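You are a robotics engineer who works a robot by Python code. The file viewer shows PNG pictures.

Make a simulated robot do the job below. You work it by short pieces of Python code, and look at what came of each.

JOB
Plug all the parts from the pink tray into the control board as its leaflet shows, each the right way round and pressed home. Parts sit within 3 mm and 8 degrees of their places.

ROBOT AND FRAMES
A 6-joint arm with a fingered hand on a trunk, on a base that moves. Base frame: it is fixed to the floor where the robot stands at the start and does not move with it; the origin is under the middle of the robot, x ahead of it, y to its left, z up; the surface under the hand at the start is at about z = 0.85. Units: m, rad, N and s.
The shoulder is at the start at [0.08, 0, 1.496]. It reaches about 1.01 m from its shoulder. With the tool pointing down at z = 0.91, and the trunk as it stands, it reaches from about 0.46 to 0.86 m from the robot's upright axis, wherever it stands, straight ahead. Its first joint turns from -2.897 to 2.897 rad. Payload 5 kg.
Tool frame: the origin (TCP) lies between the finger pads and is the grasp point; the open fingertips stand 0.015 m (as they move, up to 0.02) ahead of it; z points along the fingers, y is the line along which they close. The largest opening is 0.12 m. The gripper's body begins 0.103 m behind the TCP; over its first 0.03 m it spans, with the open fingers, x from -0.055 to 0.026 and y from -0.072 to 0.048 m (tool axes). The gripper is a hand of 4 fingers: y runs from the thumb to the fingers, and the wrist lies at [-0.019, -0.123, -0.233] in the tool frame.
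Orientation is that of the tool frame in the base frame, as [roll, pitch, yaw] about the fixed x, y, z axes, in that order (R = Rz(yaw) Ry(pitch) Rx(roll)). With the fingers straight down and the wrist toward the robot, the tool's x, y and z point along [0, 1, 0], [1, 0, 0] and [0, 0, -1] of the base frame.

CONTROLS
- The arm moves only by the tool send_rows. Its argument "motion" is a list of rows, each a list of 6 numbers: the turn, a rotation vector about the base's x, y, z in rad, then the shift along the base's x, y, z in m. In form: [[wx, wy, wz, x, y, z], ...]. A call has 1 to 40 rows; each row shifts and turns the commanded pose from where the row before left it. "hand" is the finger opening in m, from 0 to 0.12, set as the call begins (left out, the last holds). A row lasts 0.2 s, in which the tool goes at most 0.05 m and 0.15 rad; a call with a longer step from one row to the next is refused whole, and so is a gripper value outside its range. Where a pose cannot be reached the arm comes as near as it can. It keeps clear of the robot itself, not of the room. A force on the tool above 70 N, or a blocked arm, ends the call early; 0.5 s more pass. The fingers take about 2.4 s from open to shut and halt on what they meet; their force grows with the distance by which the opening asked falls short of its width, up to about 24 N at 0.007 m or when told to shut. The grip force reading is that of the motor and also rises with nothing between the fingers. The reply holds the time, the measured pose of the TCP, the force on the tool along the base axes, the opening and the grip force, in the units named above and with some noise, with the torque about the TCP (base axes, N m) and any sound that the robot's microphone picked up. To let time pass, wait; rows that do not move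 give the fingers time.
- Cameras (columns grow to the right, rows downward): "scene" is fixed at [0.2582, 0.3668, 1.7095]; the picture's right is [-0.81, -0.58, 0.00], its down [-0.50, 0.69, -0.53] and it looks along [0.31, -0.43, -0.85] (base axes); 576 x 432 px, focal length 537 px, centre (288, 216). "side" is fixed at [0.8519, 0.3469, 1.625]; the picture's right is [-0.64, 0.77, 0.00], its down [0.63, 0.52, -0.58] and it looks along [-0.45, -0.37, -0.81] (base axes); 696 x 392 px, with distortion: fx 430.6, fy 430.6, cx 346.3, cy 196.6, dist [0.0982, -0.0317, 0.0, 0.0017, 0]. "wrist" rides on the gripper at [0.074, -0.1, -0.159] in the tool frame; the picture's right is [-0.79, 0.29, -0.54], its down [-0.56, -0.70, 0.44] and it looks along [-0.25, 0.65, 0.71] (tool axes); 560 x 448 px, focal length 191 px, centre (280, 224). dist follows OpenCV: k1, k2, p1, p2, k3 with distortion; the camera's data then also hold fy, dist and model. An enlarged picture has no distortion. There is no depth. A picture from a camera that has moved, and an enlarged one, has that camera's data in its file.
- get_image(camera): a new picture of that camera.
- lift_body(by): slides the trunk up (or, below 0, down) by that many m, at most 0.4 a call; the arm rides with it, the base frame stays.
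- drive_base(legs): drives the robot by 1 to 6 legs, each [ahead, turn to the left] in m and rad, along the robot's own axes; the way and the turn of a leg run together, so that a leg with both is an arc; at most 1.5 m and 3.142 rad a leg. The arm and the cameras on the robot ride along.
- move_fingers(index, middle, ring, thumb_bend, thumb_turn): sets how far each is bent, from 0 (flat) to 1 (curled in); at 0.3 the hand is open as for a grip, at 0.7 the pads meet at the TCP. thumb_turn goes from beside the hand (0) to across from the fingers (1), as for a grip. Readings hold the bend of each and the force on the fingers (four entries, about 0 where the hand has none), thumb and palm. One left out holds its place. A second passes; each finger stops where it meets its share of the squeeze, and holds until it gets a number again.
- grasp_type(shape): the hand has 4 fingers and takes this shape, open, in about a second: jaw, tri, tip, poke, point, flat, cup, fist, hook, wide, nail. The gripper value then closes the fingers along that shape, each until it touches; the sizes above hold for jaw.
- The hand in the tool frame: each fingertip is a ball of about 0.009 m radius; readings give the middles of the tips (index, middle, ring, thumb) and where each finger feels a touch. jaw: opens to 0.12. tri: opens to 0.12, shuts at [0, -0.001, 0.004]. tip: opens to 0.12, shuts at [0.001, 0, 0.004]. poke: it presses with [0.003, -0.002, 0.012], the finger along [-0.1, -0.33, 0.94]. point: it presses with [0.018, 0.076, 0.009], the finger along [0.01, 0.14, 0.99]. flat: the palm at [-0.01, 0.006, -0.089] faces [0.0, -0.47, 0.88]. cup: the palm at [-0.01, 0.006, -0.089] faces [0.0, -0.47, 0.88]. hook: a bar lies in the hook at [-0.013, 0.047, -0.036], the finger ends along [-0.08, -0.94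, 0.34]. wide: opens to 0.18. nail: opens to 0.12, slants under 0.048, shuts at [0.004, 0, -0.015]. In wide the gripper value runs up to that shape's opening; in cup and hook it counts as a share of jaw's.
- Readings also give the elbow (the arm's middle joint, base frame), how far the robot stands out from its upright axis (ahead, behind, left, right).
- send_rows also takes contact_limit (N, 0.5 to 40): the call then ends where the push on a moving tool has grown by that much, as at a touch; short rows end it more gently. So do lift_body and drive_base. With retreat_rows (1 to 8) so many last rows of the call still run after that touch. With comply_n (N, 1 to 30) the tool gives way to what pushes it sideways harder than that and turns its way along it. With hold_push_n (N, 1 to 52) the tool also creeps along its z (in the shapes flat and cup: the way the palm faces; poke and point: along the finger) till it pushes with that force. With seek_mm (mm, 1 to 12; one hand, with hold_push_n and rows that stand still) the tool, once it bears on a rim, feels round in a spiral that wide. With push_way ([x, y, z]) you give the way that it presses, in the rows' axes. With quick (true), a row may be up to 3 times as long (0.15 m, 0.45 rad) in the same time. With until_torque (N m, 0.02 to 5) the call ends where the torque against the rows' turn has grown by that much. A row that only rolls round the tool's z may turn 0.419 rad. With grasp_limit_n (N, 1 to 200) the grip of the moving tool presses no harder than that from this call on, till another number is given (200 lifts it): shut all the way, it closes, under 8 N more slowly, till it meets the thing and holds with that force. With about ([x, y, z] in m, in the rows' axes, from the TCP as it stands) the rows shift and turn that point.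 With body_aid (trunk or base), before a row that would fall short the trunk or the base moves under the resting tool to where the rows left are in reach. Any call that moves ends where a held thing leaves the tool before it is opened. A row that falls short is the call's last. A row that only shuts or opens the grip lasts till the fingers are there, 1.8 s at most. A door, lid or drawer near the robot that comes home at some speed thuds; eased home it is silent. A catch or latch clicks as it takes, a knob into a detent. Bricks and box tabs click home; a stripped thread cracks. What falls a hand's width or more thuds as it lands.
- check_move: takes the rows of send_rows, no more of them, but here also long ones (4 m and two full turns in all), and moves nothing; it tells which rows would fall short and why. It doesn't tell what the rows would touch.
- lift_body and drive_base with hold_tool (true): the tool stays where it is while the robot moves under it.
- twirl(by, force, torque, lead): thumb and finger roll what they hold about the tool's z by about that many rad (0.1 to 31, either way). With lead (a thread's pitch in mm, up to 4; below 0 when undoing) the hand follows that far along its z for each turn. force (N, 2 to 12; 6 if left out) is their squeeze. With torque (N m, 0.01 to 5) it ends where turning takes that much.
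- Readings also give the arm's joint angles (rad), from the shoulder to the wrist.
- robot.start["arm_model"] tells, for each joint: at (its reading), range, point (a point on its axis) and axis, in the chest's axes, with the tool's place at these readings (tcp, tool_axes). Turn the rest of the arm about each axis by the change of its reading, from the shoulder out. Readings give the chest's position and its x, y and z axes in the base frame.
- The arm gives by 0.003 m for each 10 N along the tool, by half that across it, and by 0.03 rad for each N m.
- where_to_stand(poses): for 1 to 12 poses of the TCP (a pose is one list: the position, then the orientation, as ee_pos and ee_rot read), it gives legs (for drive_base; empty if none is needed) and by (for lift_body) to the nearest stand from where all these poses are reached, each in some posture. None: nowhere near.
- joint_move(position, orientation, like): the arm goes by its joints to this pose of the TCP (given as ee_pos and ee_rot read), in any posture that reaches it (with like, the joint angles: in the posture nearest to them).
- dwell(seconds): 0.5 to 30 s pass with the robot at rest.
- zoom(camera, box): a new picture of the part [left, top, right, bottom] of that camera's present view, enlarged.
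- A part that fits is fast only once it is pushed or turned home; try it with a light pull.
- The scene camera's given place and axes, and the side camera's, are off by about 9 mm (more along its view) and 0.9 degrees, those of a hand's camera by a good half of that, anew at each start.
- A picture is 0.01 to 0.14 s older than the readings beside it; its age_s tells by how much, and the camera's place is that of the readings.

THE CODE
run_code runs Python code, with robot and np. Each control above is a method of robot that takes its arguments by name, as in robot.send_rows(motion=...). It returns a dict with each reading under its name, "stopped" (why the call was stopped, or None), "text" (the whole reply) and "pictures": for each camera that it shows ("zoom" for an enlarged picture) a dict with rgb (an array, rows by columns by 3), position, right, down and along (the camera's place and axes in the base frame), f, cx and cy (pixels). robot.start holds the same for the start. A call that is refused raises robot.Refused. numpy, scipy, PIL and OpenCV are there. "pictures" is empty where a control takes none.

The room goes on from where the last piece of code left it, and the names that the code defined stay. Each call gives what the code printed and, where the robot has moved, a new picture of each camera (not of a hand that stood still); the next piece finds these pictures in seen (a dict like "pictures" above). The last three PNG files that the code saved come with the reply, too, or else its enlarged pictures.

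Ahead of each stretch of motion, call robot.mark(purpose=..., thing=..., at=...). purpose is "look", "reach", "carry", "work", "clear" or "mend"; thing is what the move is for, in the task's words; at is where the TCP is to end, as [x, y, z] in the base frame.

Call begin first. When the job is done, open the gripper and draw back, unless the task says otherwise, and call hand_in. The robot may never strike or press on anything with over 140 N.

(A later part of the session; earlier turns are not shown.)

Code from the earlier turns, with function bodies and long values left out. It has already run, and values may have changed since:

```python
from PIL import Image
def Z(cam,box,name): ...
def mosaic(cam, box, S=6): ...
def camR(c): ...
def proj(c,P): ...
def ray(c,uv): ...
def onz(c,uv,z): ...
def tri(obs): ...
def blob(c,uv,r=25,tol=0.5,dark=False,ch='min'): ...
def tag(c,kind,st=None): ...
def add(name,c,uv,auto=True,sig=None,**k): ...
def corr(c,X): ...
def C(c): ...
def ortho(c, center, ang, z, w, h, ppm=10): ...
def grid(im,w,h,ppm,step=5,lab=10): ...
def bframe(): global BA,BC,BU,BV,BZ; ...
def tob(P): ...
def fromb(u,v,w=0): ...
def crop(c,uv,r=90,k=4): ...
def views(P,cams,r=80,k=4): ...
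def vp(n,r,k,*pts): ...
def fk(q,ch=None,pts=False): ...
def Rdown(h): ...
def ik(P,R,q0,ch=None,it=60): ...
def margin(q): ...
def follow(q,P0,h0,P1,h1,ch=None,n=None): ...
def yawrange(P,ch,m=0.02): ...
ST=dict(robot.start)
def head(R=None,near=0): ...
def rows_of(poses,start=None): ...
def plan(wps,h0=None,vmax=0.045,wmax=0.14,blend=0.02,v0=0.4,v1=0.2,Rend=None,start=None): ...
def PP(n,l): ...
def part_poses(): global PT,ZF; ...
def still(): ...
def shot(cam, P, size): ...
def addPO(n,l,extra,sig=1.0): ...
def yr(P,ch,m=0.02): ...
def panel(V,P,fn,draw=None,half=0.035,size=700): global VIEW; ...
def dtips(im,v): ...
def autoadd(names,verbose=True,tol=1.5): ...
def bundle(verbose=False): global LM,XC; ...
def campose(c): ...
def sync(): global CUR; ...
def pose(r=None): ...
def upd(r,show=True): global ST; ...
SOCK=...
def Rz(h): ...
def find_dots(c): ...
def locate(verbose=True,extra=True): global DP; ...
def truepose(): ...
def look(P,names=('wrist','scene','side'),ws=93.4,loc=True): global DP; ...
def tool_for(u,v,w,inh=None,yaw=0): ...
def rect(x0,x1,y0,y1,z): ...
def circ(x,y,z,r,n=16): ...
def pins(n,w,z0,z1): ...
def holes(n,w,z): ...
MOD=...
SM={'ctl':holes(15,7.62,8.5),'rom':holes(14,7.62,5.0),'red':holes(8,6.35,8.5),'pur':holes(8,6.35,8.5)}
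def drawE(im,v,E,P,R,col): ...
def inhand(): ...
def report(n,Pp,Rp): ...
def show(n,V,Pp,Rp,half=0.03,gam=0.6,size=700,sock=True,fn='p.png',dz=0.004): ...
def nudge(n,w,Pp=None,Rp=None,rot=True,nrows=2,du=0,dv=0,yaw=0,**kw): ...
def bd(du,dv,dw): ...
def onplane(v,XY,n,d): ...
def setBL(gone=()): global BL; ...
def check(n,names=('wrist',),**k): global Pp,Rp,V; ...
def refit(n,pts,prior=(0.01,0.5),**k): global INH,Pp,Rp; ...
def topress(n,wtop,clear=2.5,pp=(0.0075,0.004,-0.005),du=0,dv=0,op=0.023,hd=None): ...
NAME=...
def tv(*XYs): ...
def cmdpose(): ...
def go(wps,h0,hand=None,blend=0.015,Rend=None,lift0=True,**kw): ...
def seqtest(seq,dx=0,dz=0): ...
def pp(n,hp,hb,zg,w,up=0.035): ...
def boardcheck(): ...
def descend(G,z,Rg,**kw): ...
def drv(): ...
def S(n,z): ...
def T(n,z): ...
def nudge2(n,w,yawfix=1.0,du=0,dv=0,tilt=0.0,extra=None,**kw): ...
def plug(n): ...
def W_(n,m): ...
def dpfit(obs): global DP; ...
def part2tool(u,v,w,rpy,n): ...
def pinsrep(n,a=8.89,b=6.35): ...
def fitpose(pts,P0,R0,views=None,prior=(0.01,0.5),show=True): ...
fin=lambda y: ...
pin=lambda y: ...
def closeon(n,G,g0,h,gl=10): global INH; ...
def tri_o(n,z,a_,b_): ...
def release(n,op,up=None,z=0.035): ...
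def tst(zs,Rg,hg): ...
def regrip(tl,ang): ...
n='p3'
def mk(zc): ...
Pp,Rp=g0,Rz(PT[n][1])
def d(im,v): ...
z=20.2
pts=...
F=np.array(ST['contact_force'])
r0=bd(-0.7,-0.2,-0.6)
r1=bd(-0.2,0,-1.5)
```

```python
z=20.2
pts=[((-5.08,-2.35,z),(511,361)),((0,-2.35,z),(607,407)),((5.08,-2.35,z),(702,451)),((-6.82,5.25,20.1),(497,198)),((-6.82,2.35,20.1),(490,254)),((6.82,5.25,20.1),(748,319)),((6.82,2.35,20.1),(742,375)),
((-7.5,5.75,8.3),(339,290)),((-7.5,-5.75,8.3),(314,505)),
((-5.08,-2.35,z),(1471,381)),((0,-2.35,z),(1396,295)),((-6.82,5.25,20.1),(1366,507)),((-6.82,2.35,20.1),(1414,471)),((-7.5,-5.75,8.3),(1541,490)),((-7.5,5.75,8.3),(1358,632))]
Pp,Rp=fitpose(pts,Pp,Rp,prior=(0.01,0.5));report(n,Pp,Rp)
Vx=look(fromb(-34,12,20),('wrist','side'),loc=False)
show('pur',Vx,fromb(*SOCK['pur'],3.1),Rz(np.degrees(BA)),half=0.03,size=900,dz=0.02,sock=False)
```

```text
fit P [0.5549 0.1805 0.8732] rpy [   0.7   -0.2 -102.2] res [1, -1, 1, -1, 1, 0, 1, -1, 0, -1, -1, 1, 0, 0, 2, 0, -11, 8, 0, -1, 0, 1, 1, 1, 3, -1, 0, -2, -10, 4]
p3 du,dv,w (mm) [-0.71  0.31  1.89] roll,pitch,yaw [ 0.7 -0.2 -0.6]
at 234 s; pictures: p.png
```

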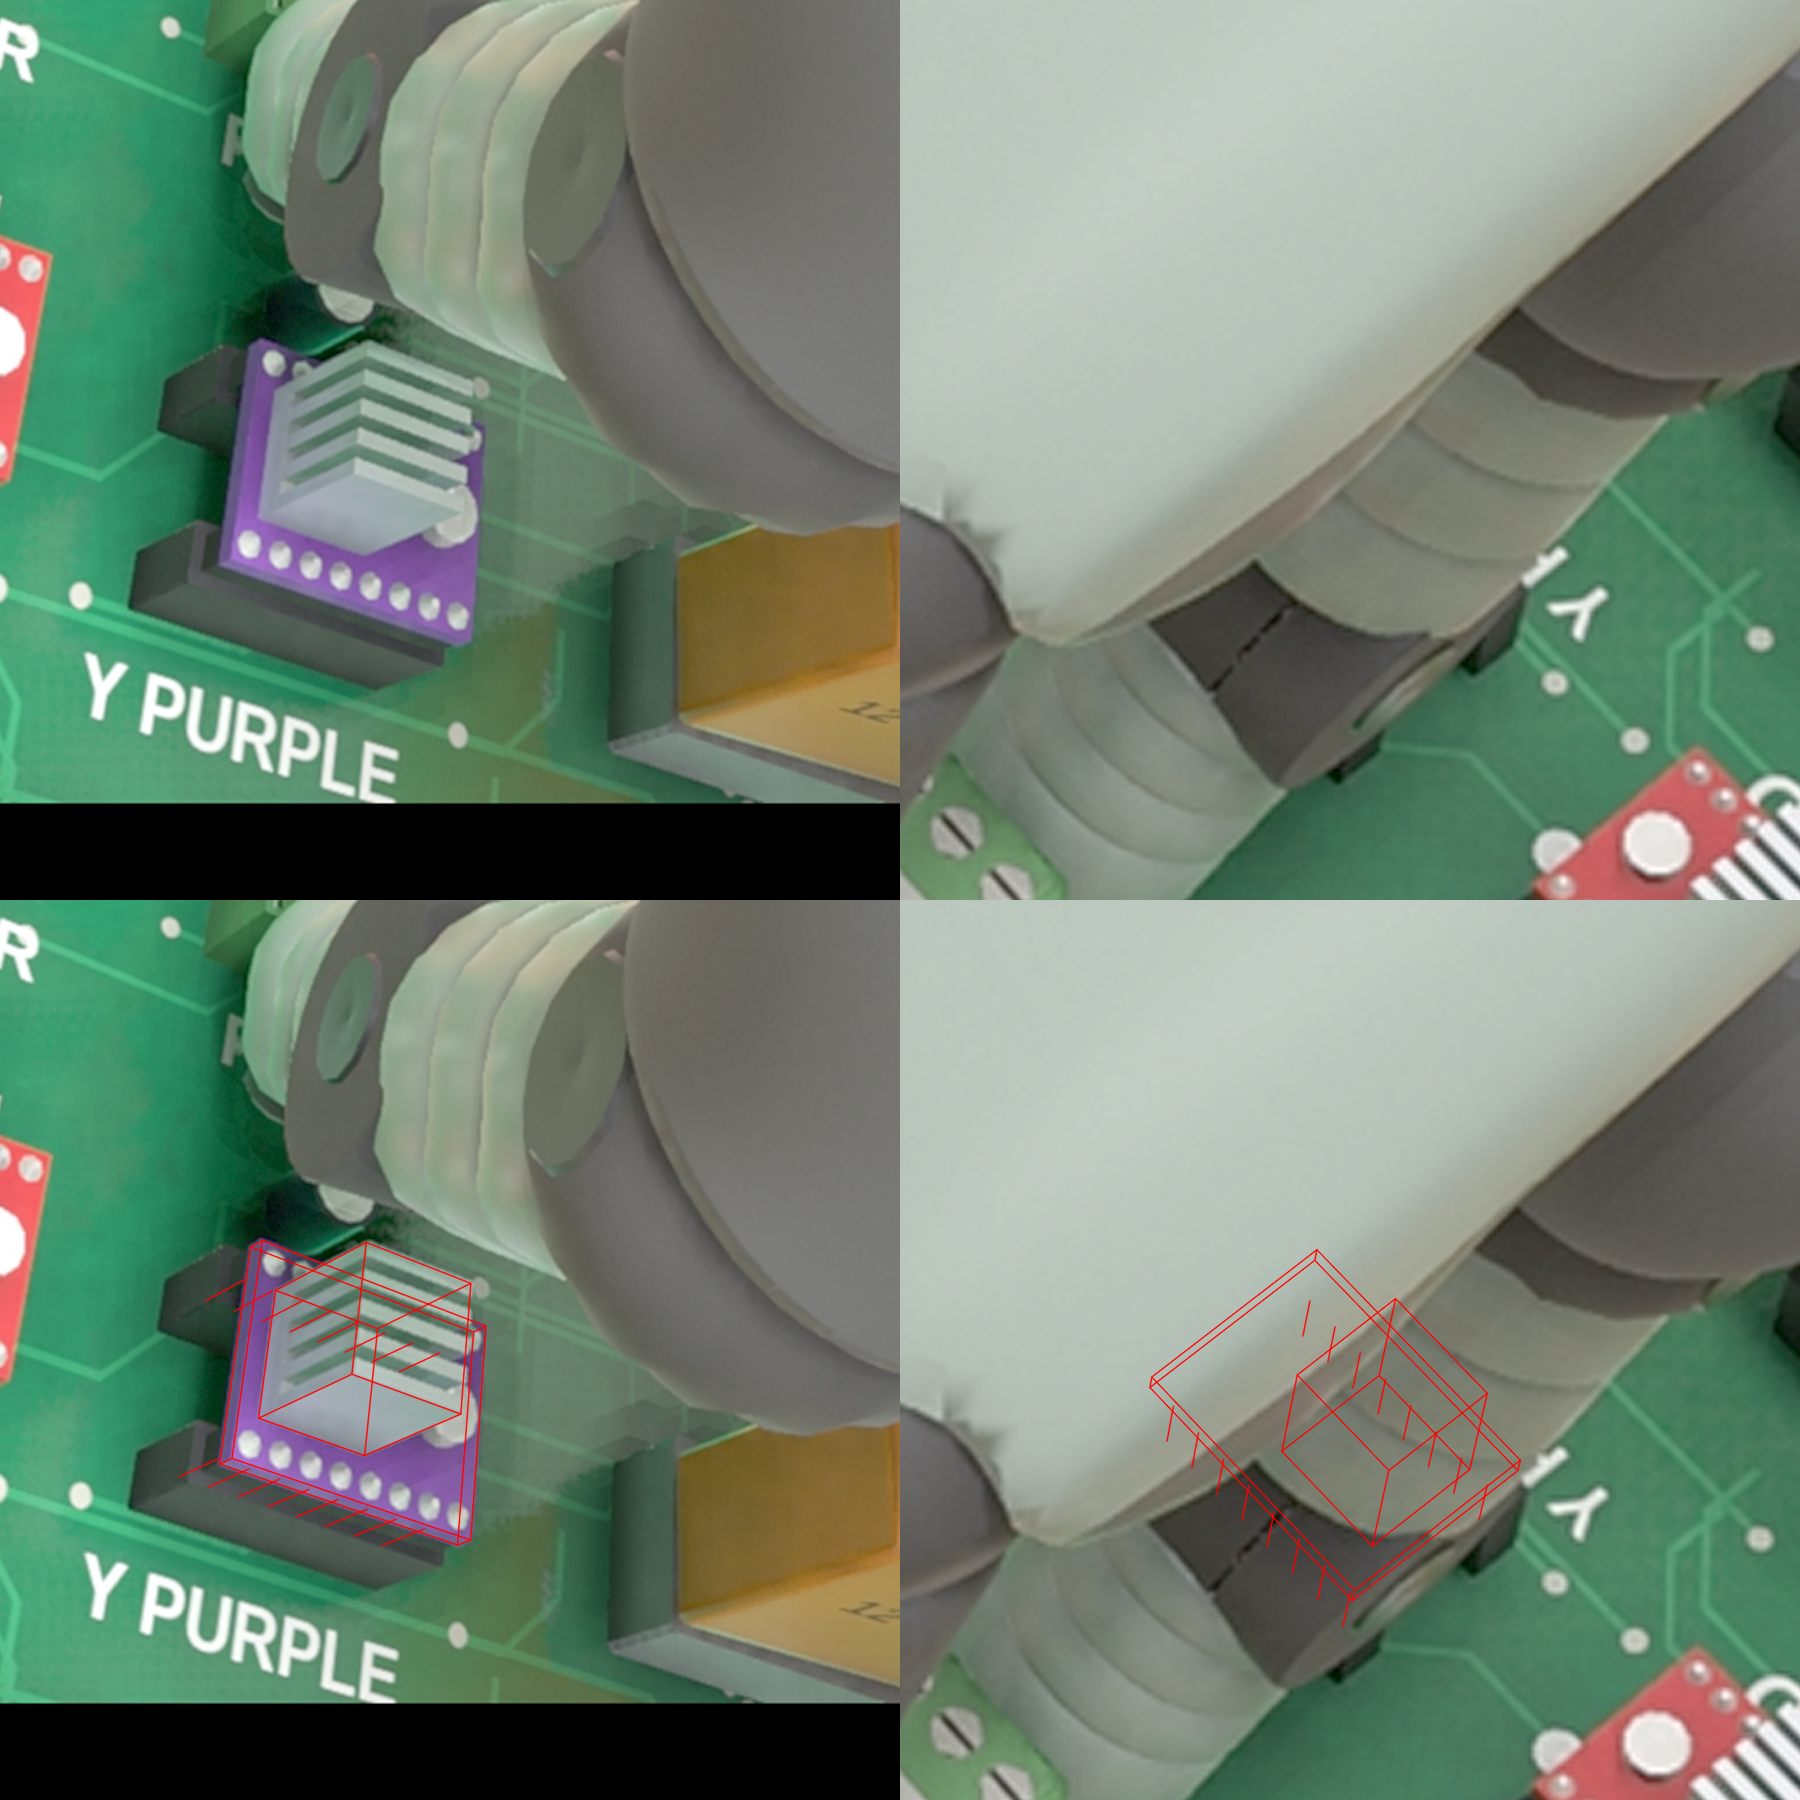

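```python
Pt,Rt=truepose();F=np.array(ST['contact_force']);up=0.5*F[2]+1.0
END=np.array([0.49,0.02,1.0])
robot.mark(purpose='clear',thing=NAME['p3'],at=END.tolist())
upd(robot.send_rows(motion=[bd(0,0.2,up*0.65),bd(0,0.1,up*0.35),bd(0,0,0.5),bd(0,0,8),bd(0,0,18)],hand=0.0158))
DP=np.zeros(6);Pt,Rt=truepose()
go([(Pt+[0,-0.005,0.045],-20),(END,-20)],-20,hand=0.07,blend=0.03)
boardcheck()
```

```text
t 235.0 P [0.5514 0.1816 0.9177] ee-P [-0.2 -1.1  0.2] head -20.18 tilt [ 6.94 -2.61] F [0.0, 0.7, 0.6] M [0.03, 0.01, -0.01] open 0.0155 grip 0.0 ff [0.0, 0.0, 0.1, 0.1, 0.1, 0.0] stopped None []
8 rows every row is in reach
t 237.0 P [0.4905 0.0182 0.9998] ee-P [-1.1  0.9  0.2] head -19.72 tilt [0.35 0.25] F [-0.1, -0.2, 0.4] M [0.0, -0.02, -0.02] open 0.0674 grip 0.0 ff [0.1, 0.1, 0.0, 0.1, 0.0, 0.0] stopped None []
s1 [[0.04, 0.0], [-0.03, -0.05]]
s2 [[-0.06, 0.04], [0.38, -0.0]]
s3 [[-0.01, 0.01], [0.02, 0.05]]
s4 [[0.03, 0.04], [-0.03, -0.06]]
at 237 s; pictures: scene, wrist, side, 2033_zoom.png, 2034_zoom.png, 2035_zoom.png
```

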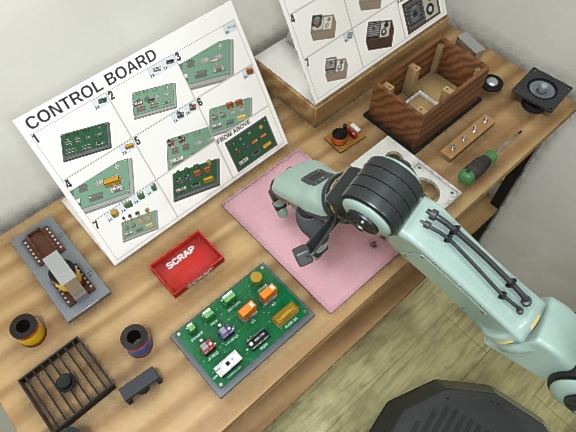

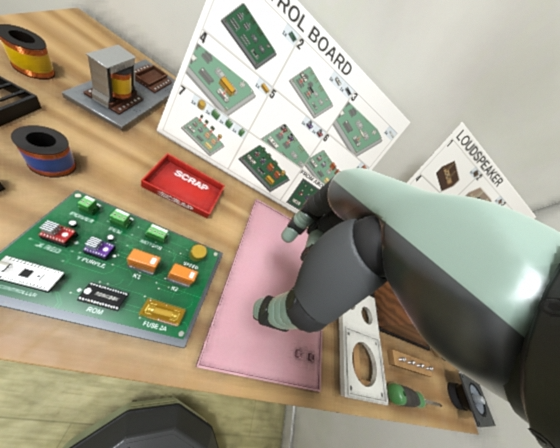

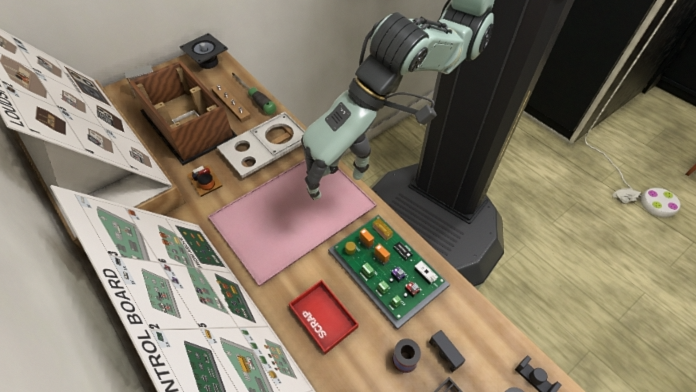

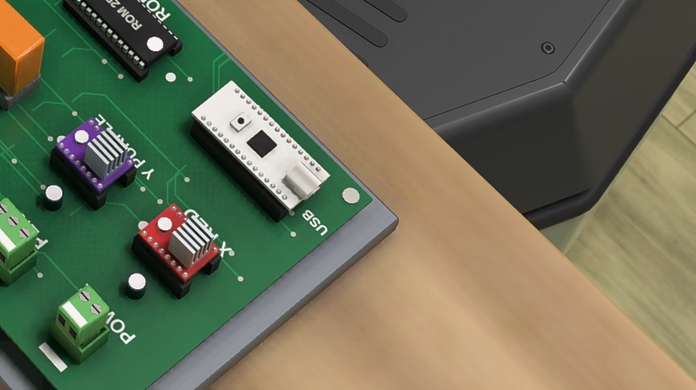

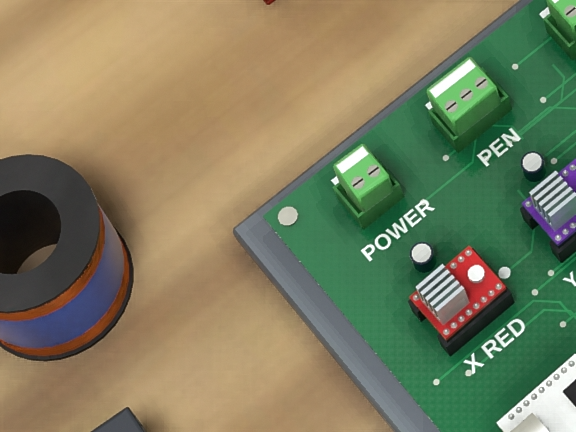

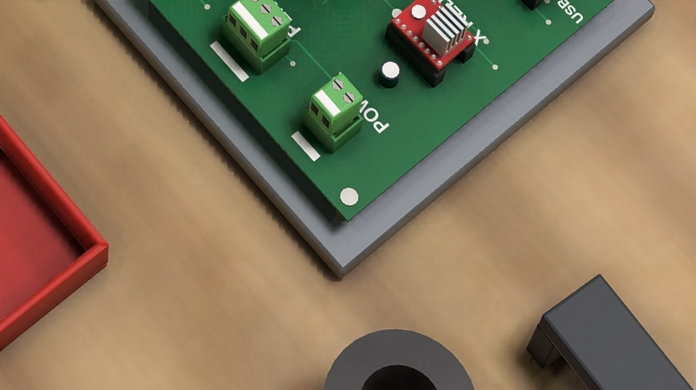

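```python
for k in SOCK:
    print(k,SOCK[k],(np.array(SM[k]).reshape(-1,3)[:,2].max() if k in SM else None), sorted(set(np.array(MOD[k]).reshape(-1,3)[:,2].round(1).tolist())))
def tile(nn,w,hf,dz,size=480):
    P=fromb(*SOCK[nn],w);Vx=look(P+[0,0,dz],('scene','side'),loc=False)
    def d(im,v):
        im[:]=(255*(im/255.)**0.7).astype(np.uint8);drawE(im,v,MOD[nn],P,Rz(np.degrees(BA)),(255,0,0))
    return panel(Vx,P+[0,0,dz],None,d,hf,size)
T_=[tile('p2',2,0.016,0.011),tile('p3',2,0.017,0.011),tile('p4',2,0.019,0.011),tile('knob',6,0.018,0.006),tile('red',3.1,0.019,0.01),tile('pur',3.1,0.019,0.01),tile('rel1',2.9,0.025,0.016),tile('rel2',2.9,0.025,0.016)]
Image.fromarray(np.vstack([np.hstack(T_[i:i+2]) for i in range(0,8,2)])).save('p.png')
```

```text
ctl (-62, -40) 8.5 [0.0, 5.5, 9.6, 11.7]
rom (0, -40) 5.0 [0.0, 4.0, 8.2, 8.3]
fuse (60, -40) 13.0 [-3.2, -2.9, -2.2, -1.2, 0.0, 1.2, 2.2, 2.9, 3.2]
cover (60, -40) 13.0 [0.0, 17.0]
red (-70, 3) 8.5 [0.0, 5.5, 8.0, 9.6, 21.2]
pur (-32, 3) 8.5 [0.0, 5.5, 8.0, 9.6, 21.2]
rel1 (15, 3) 8.0 [0.0, 5.0, 30.4, 30.5]
rel2 (60, 3) 8.0 [0.0, 5.0, 30.4, 30.5]
p2 (-70, 44) 10.0 [0.0, 8.0, 20.0, 20.1, 20.2]
p3 (-35, 44) 10.0 [0.0, 8.0, 20.0, 20.1, 20.2]
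p4 (8, 44) 10.0 [0.0, 8.0, 20.0, 20.1, 20.2]
knob (65, 40) 15.2 [0.0, 14.7, 15.9]
at 237 s; pictures: p.png
```

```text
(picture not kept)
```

```python
T_=[tile('ctl',3.1,0.028,0.008),tile('rom',1.0,0.026,0.006),tile('cover',0.2,0.028,0.009),tile('fuse',9.5,0.028,0.0)]
Image.fromarray(np.vstack([np.hstack(T_[i:i+2]) for i in range(0,4,2)])).save('p.png')
def zz(cam,box,size): return np.array(Image.fromarray(robot.zoom(camera=cam,box=box)['pictures']['zoom']['rgb']).resize(size,Image.LANCZOS))
a=np.hstack([zz('scene',[204,105,300,177],(960,720)),zz('scene',[156,260,336,395],(960,720))])
b=np.hstack([zz('wrist',[280,335,330,375],(900,720)),zz('side',[200,140,400,290],(1020,720))])
Image.fromarray(np.vstack([a,b])).save('q.png')
```

```text
at 237 s; pictures: p.png, q.png
```

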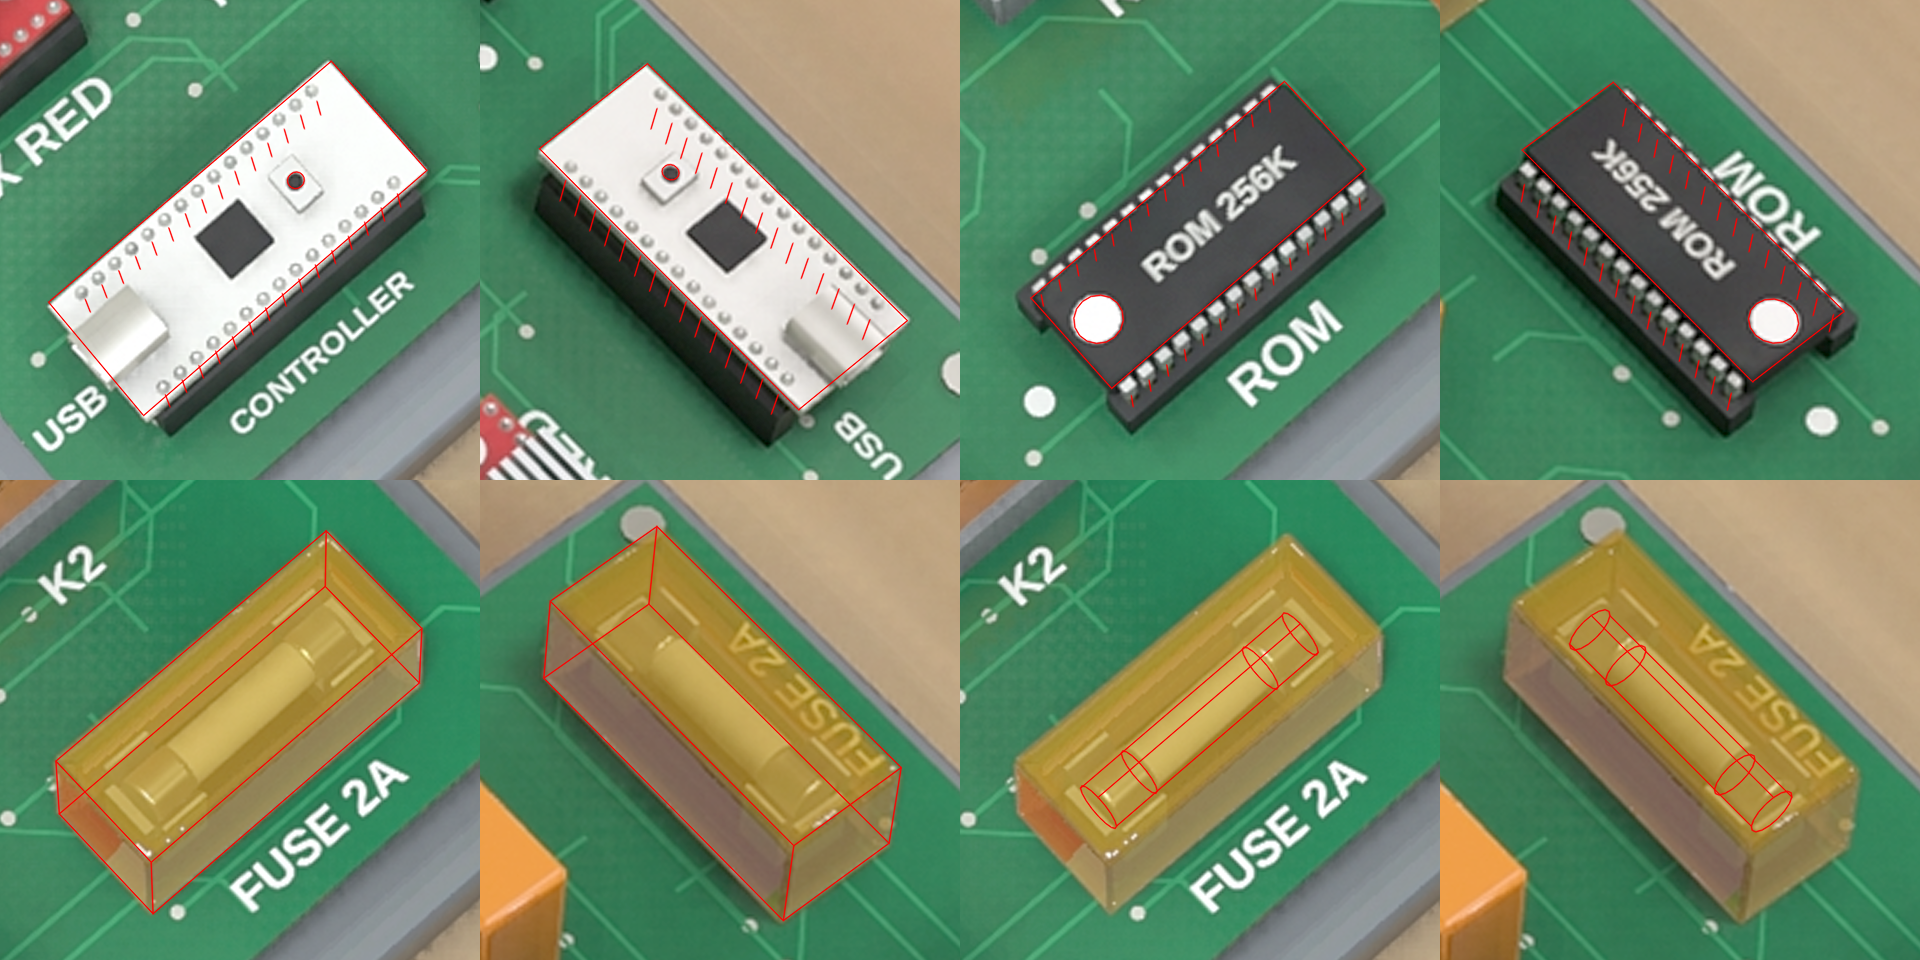

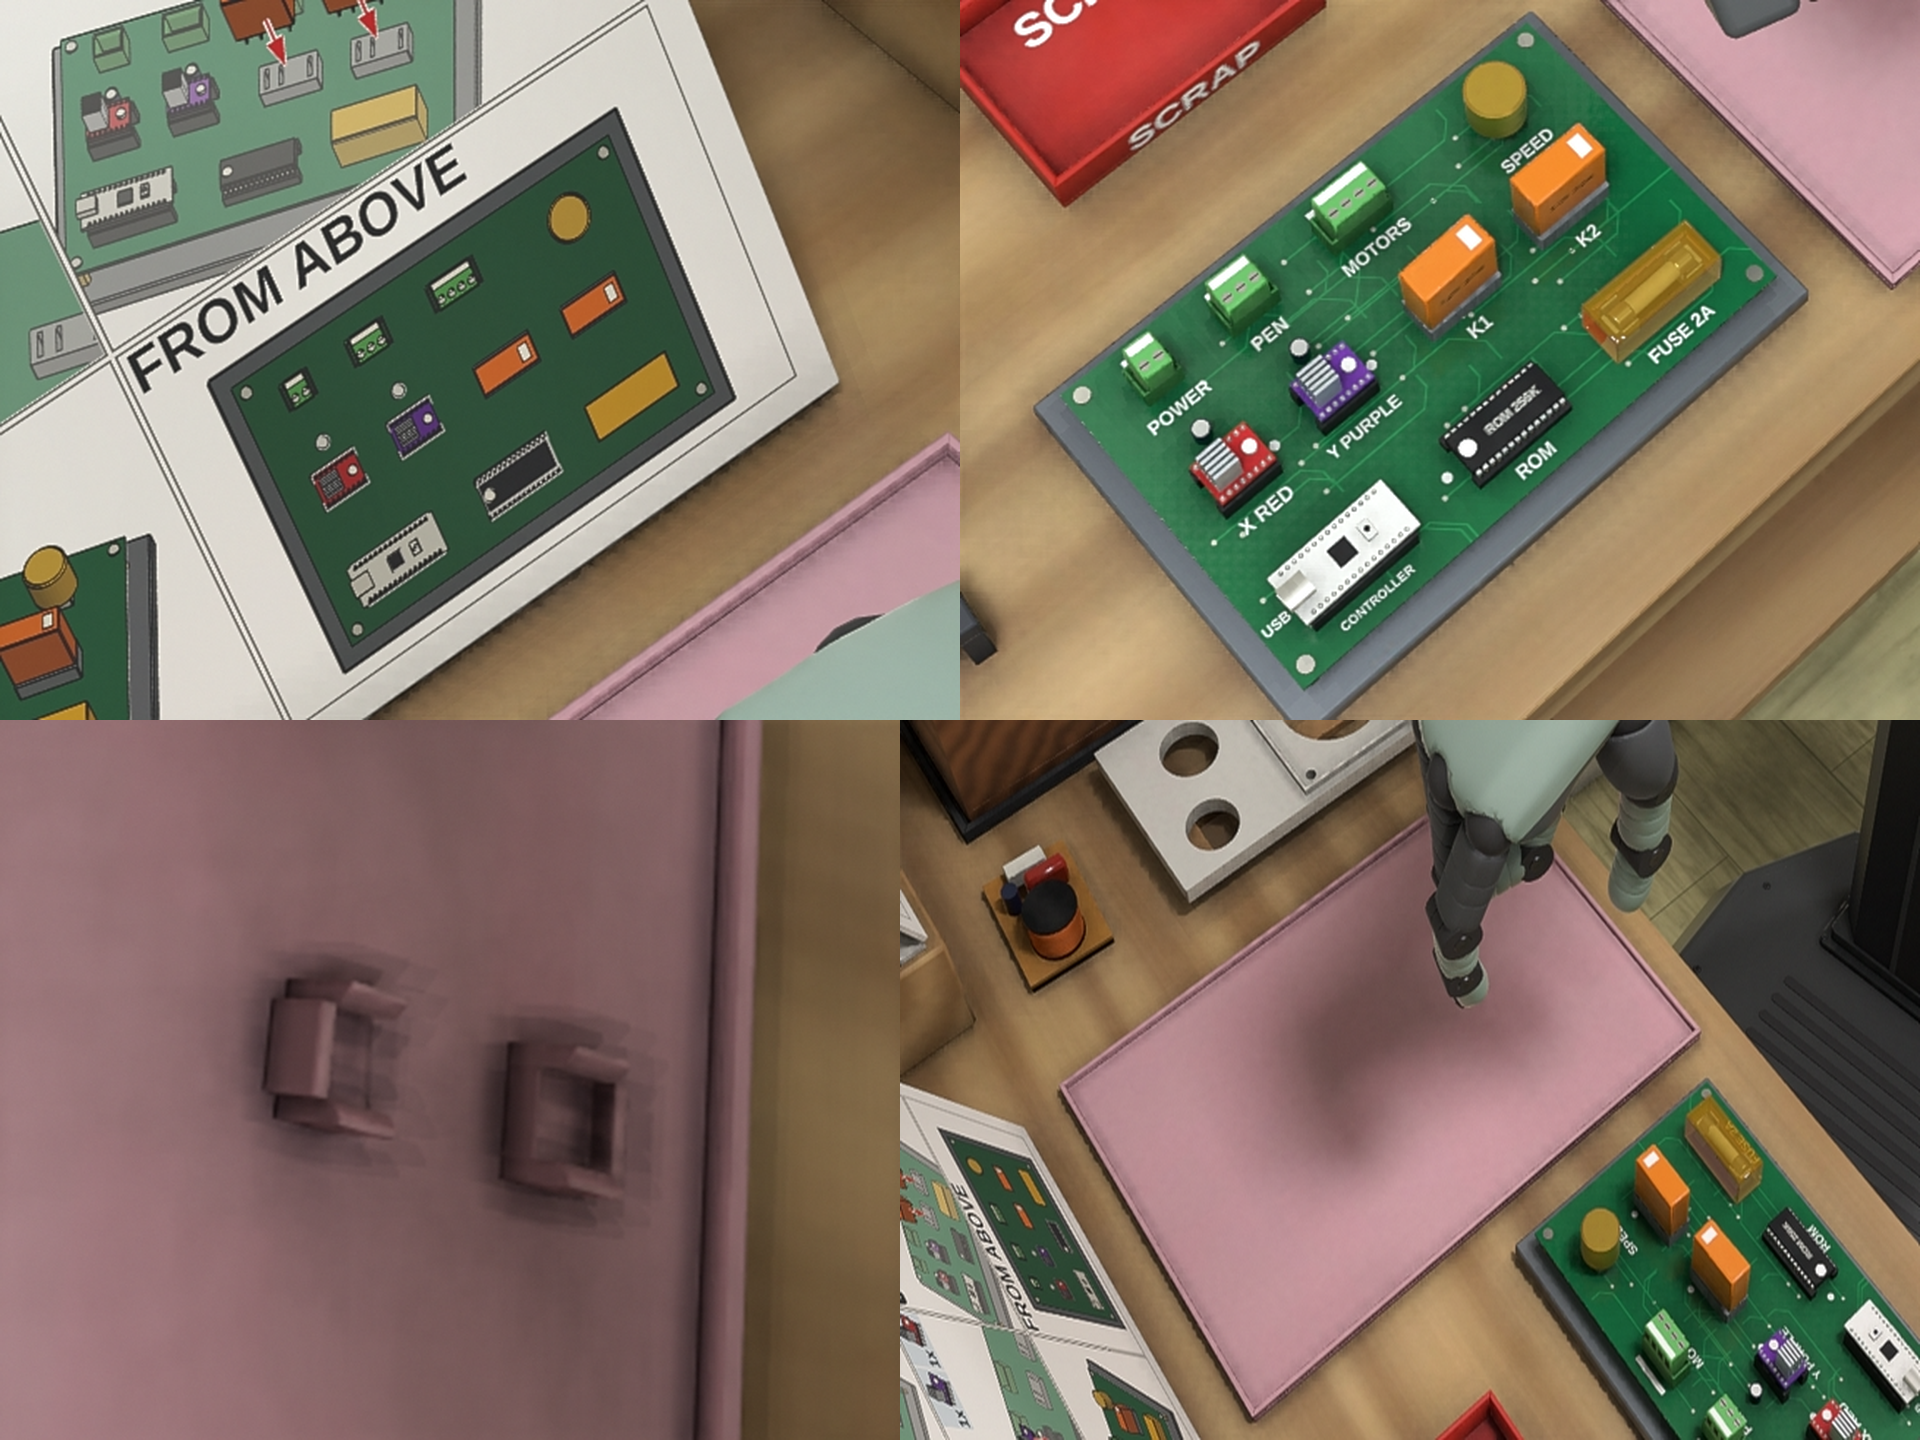

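Request:
hand_in()

```text
Handed in.
```

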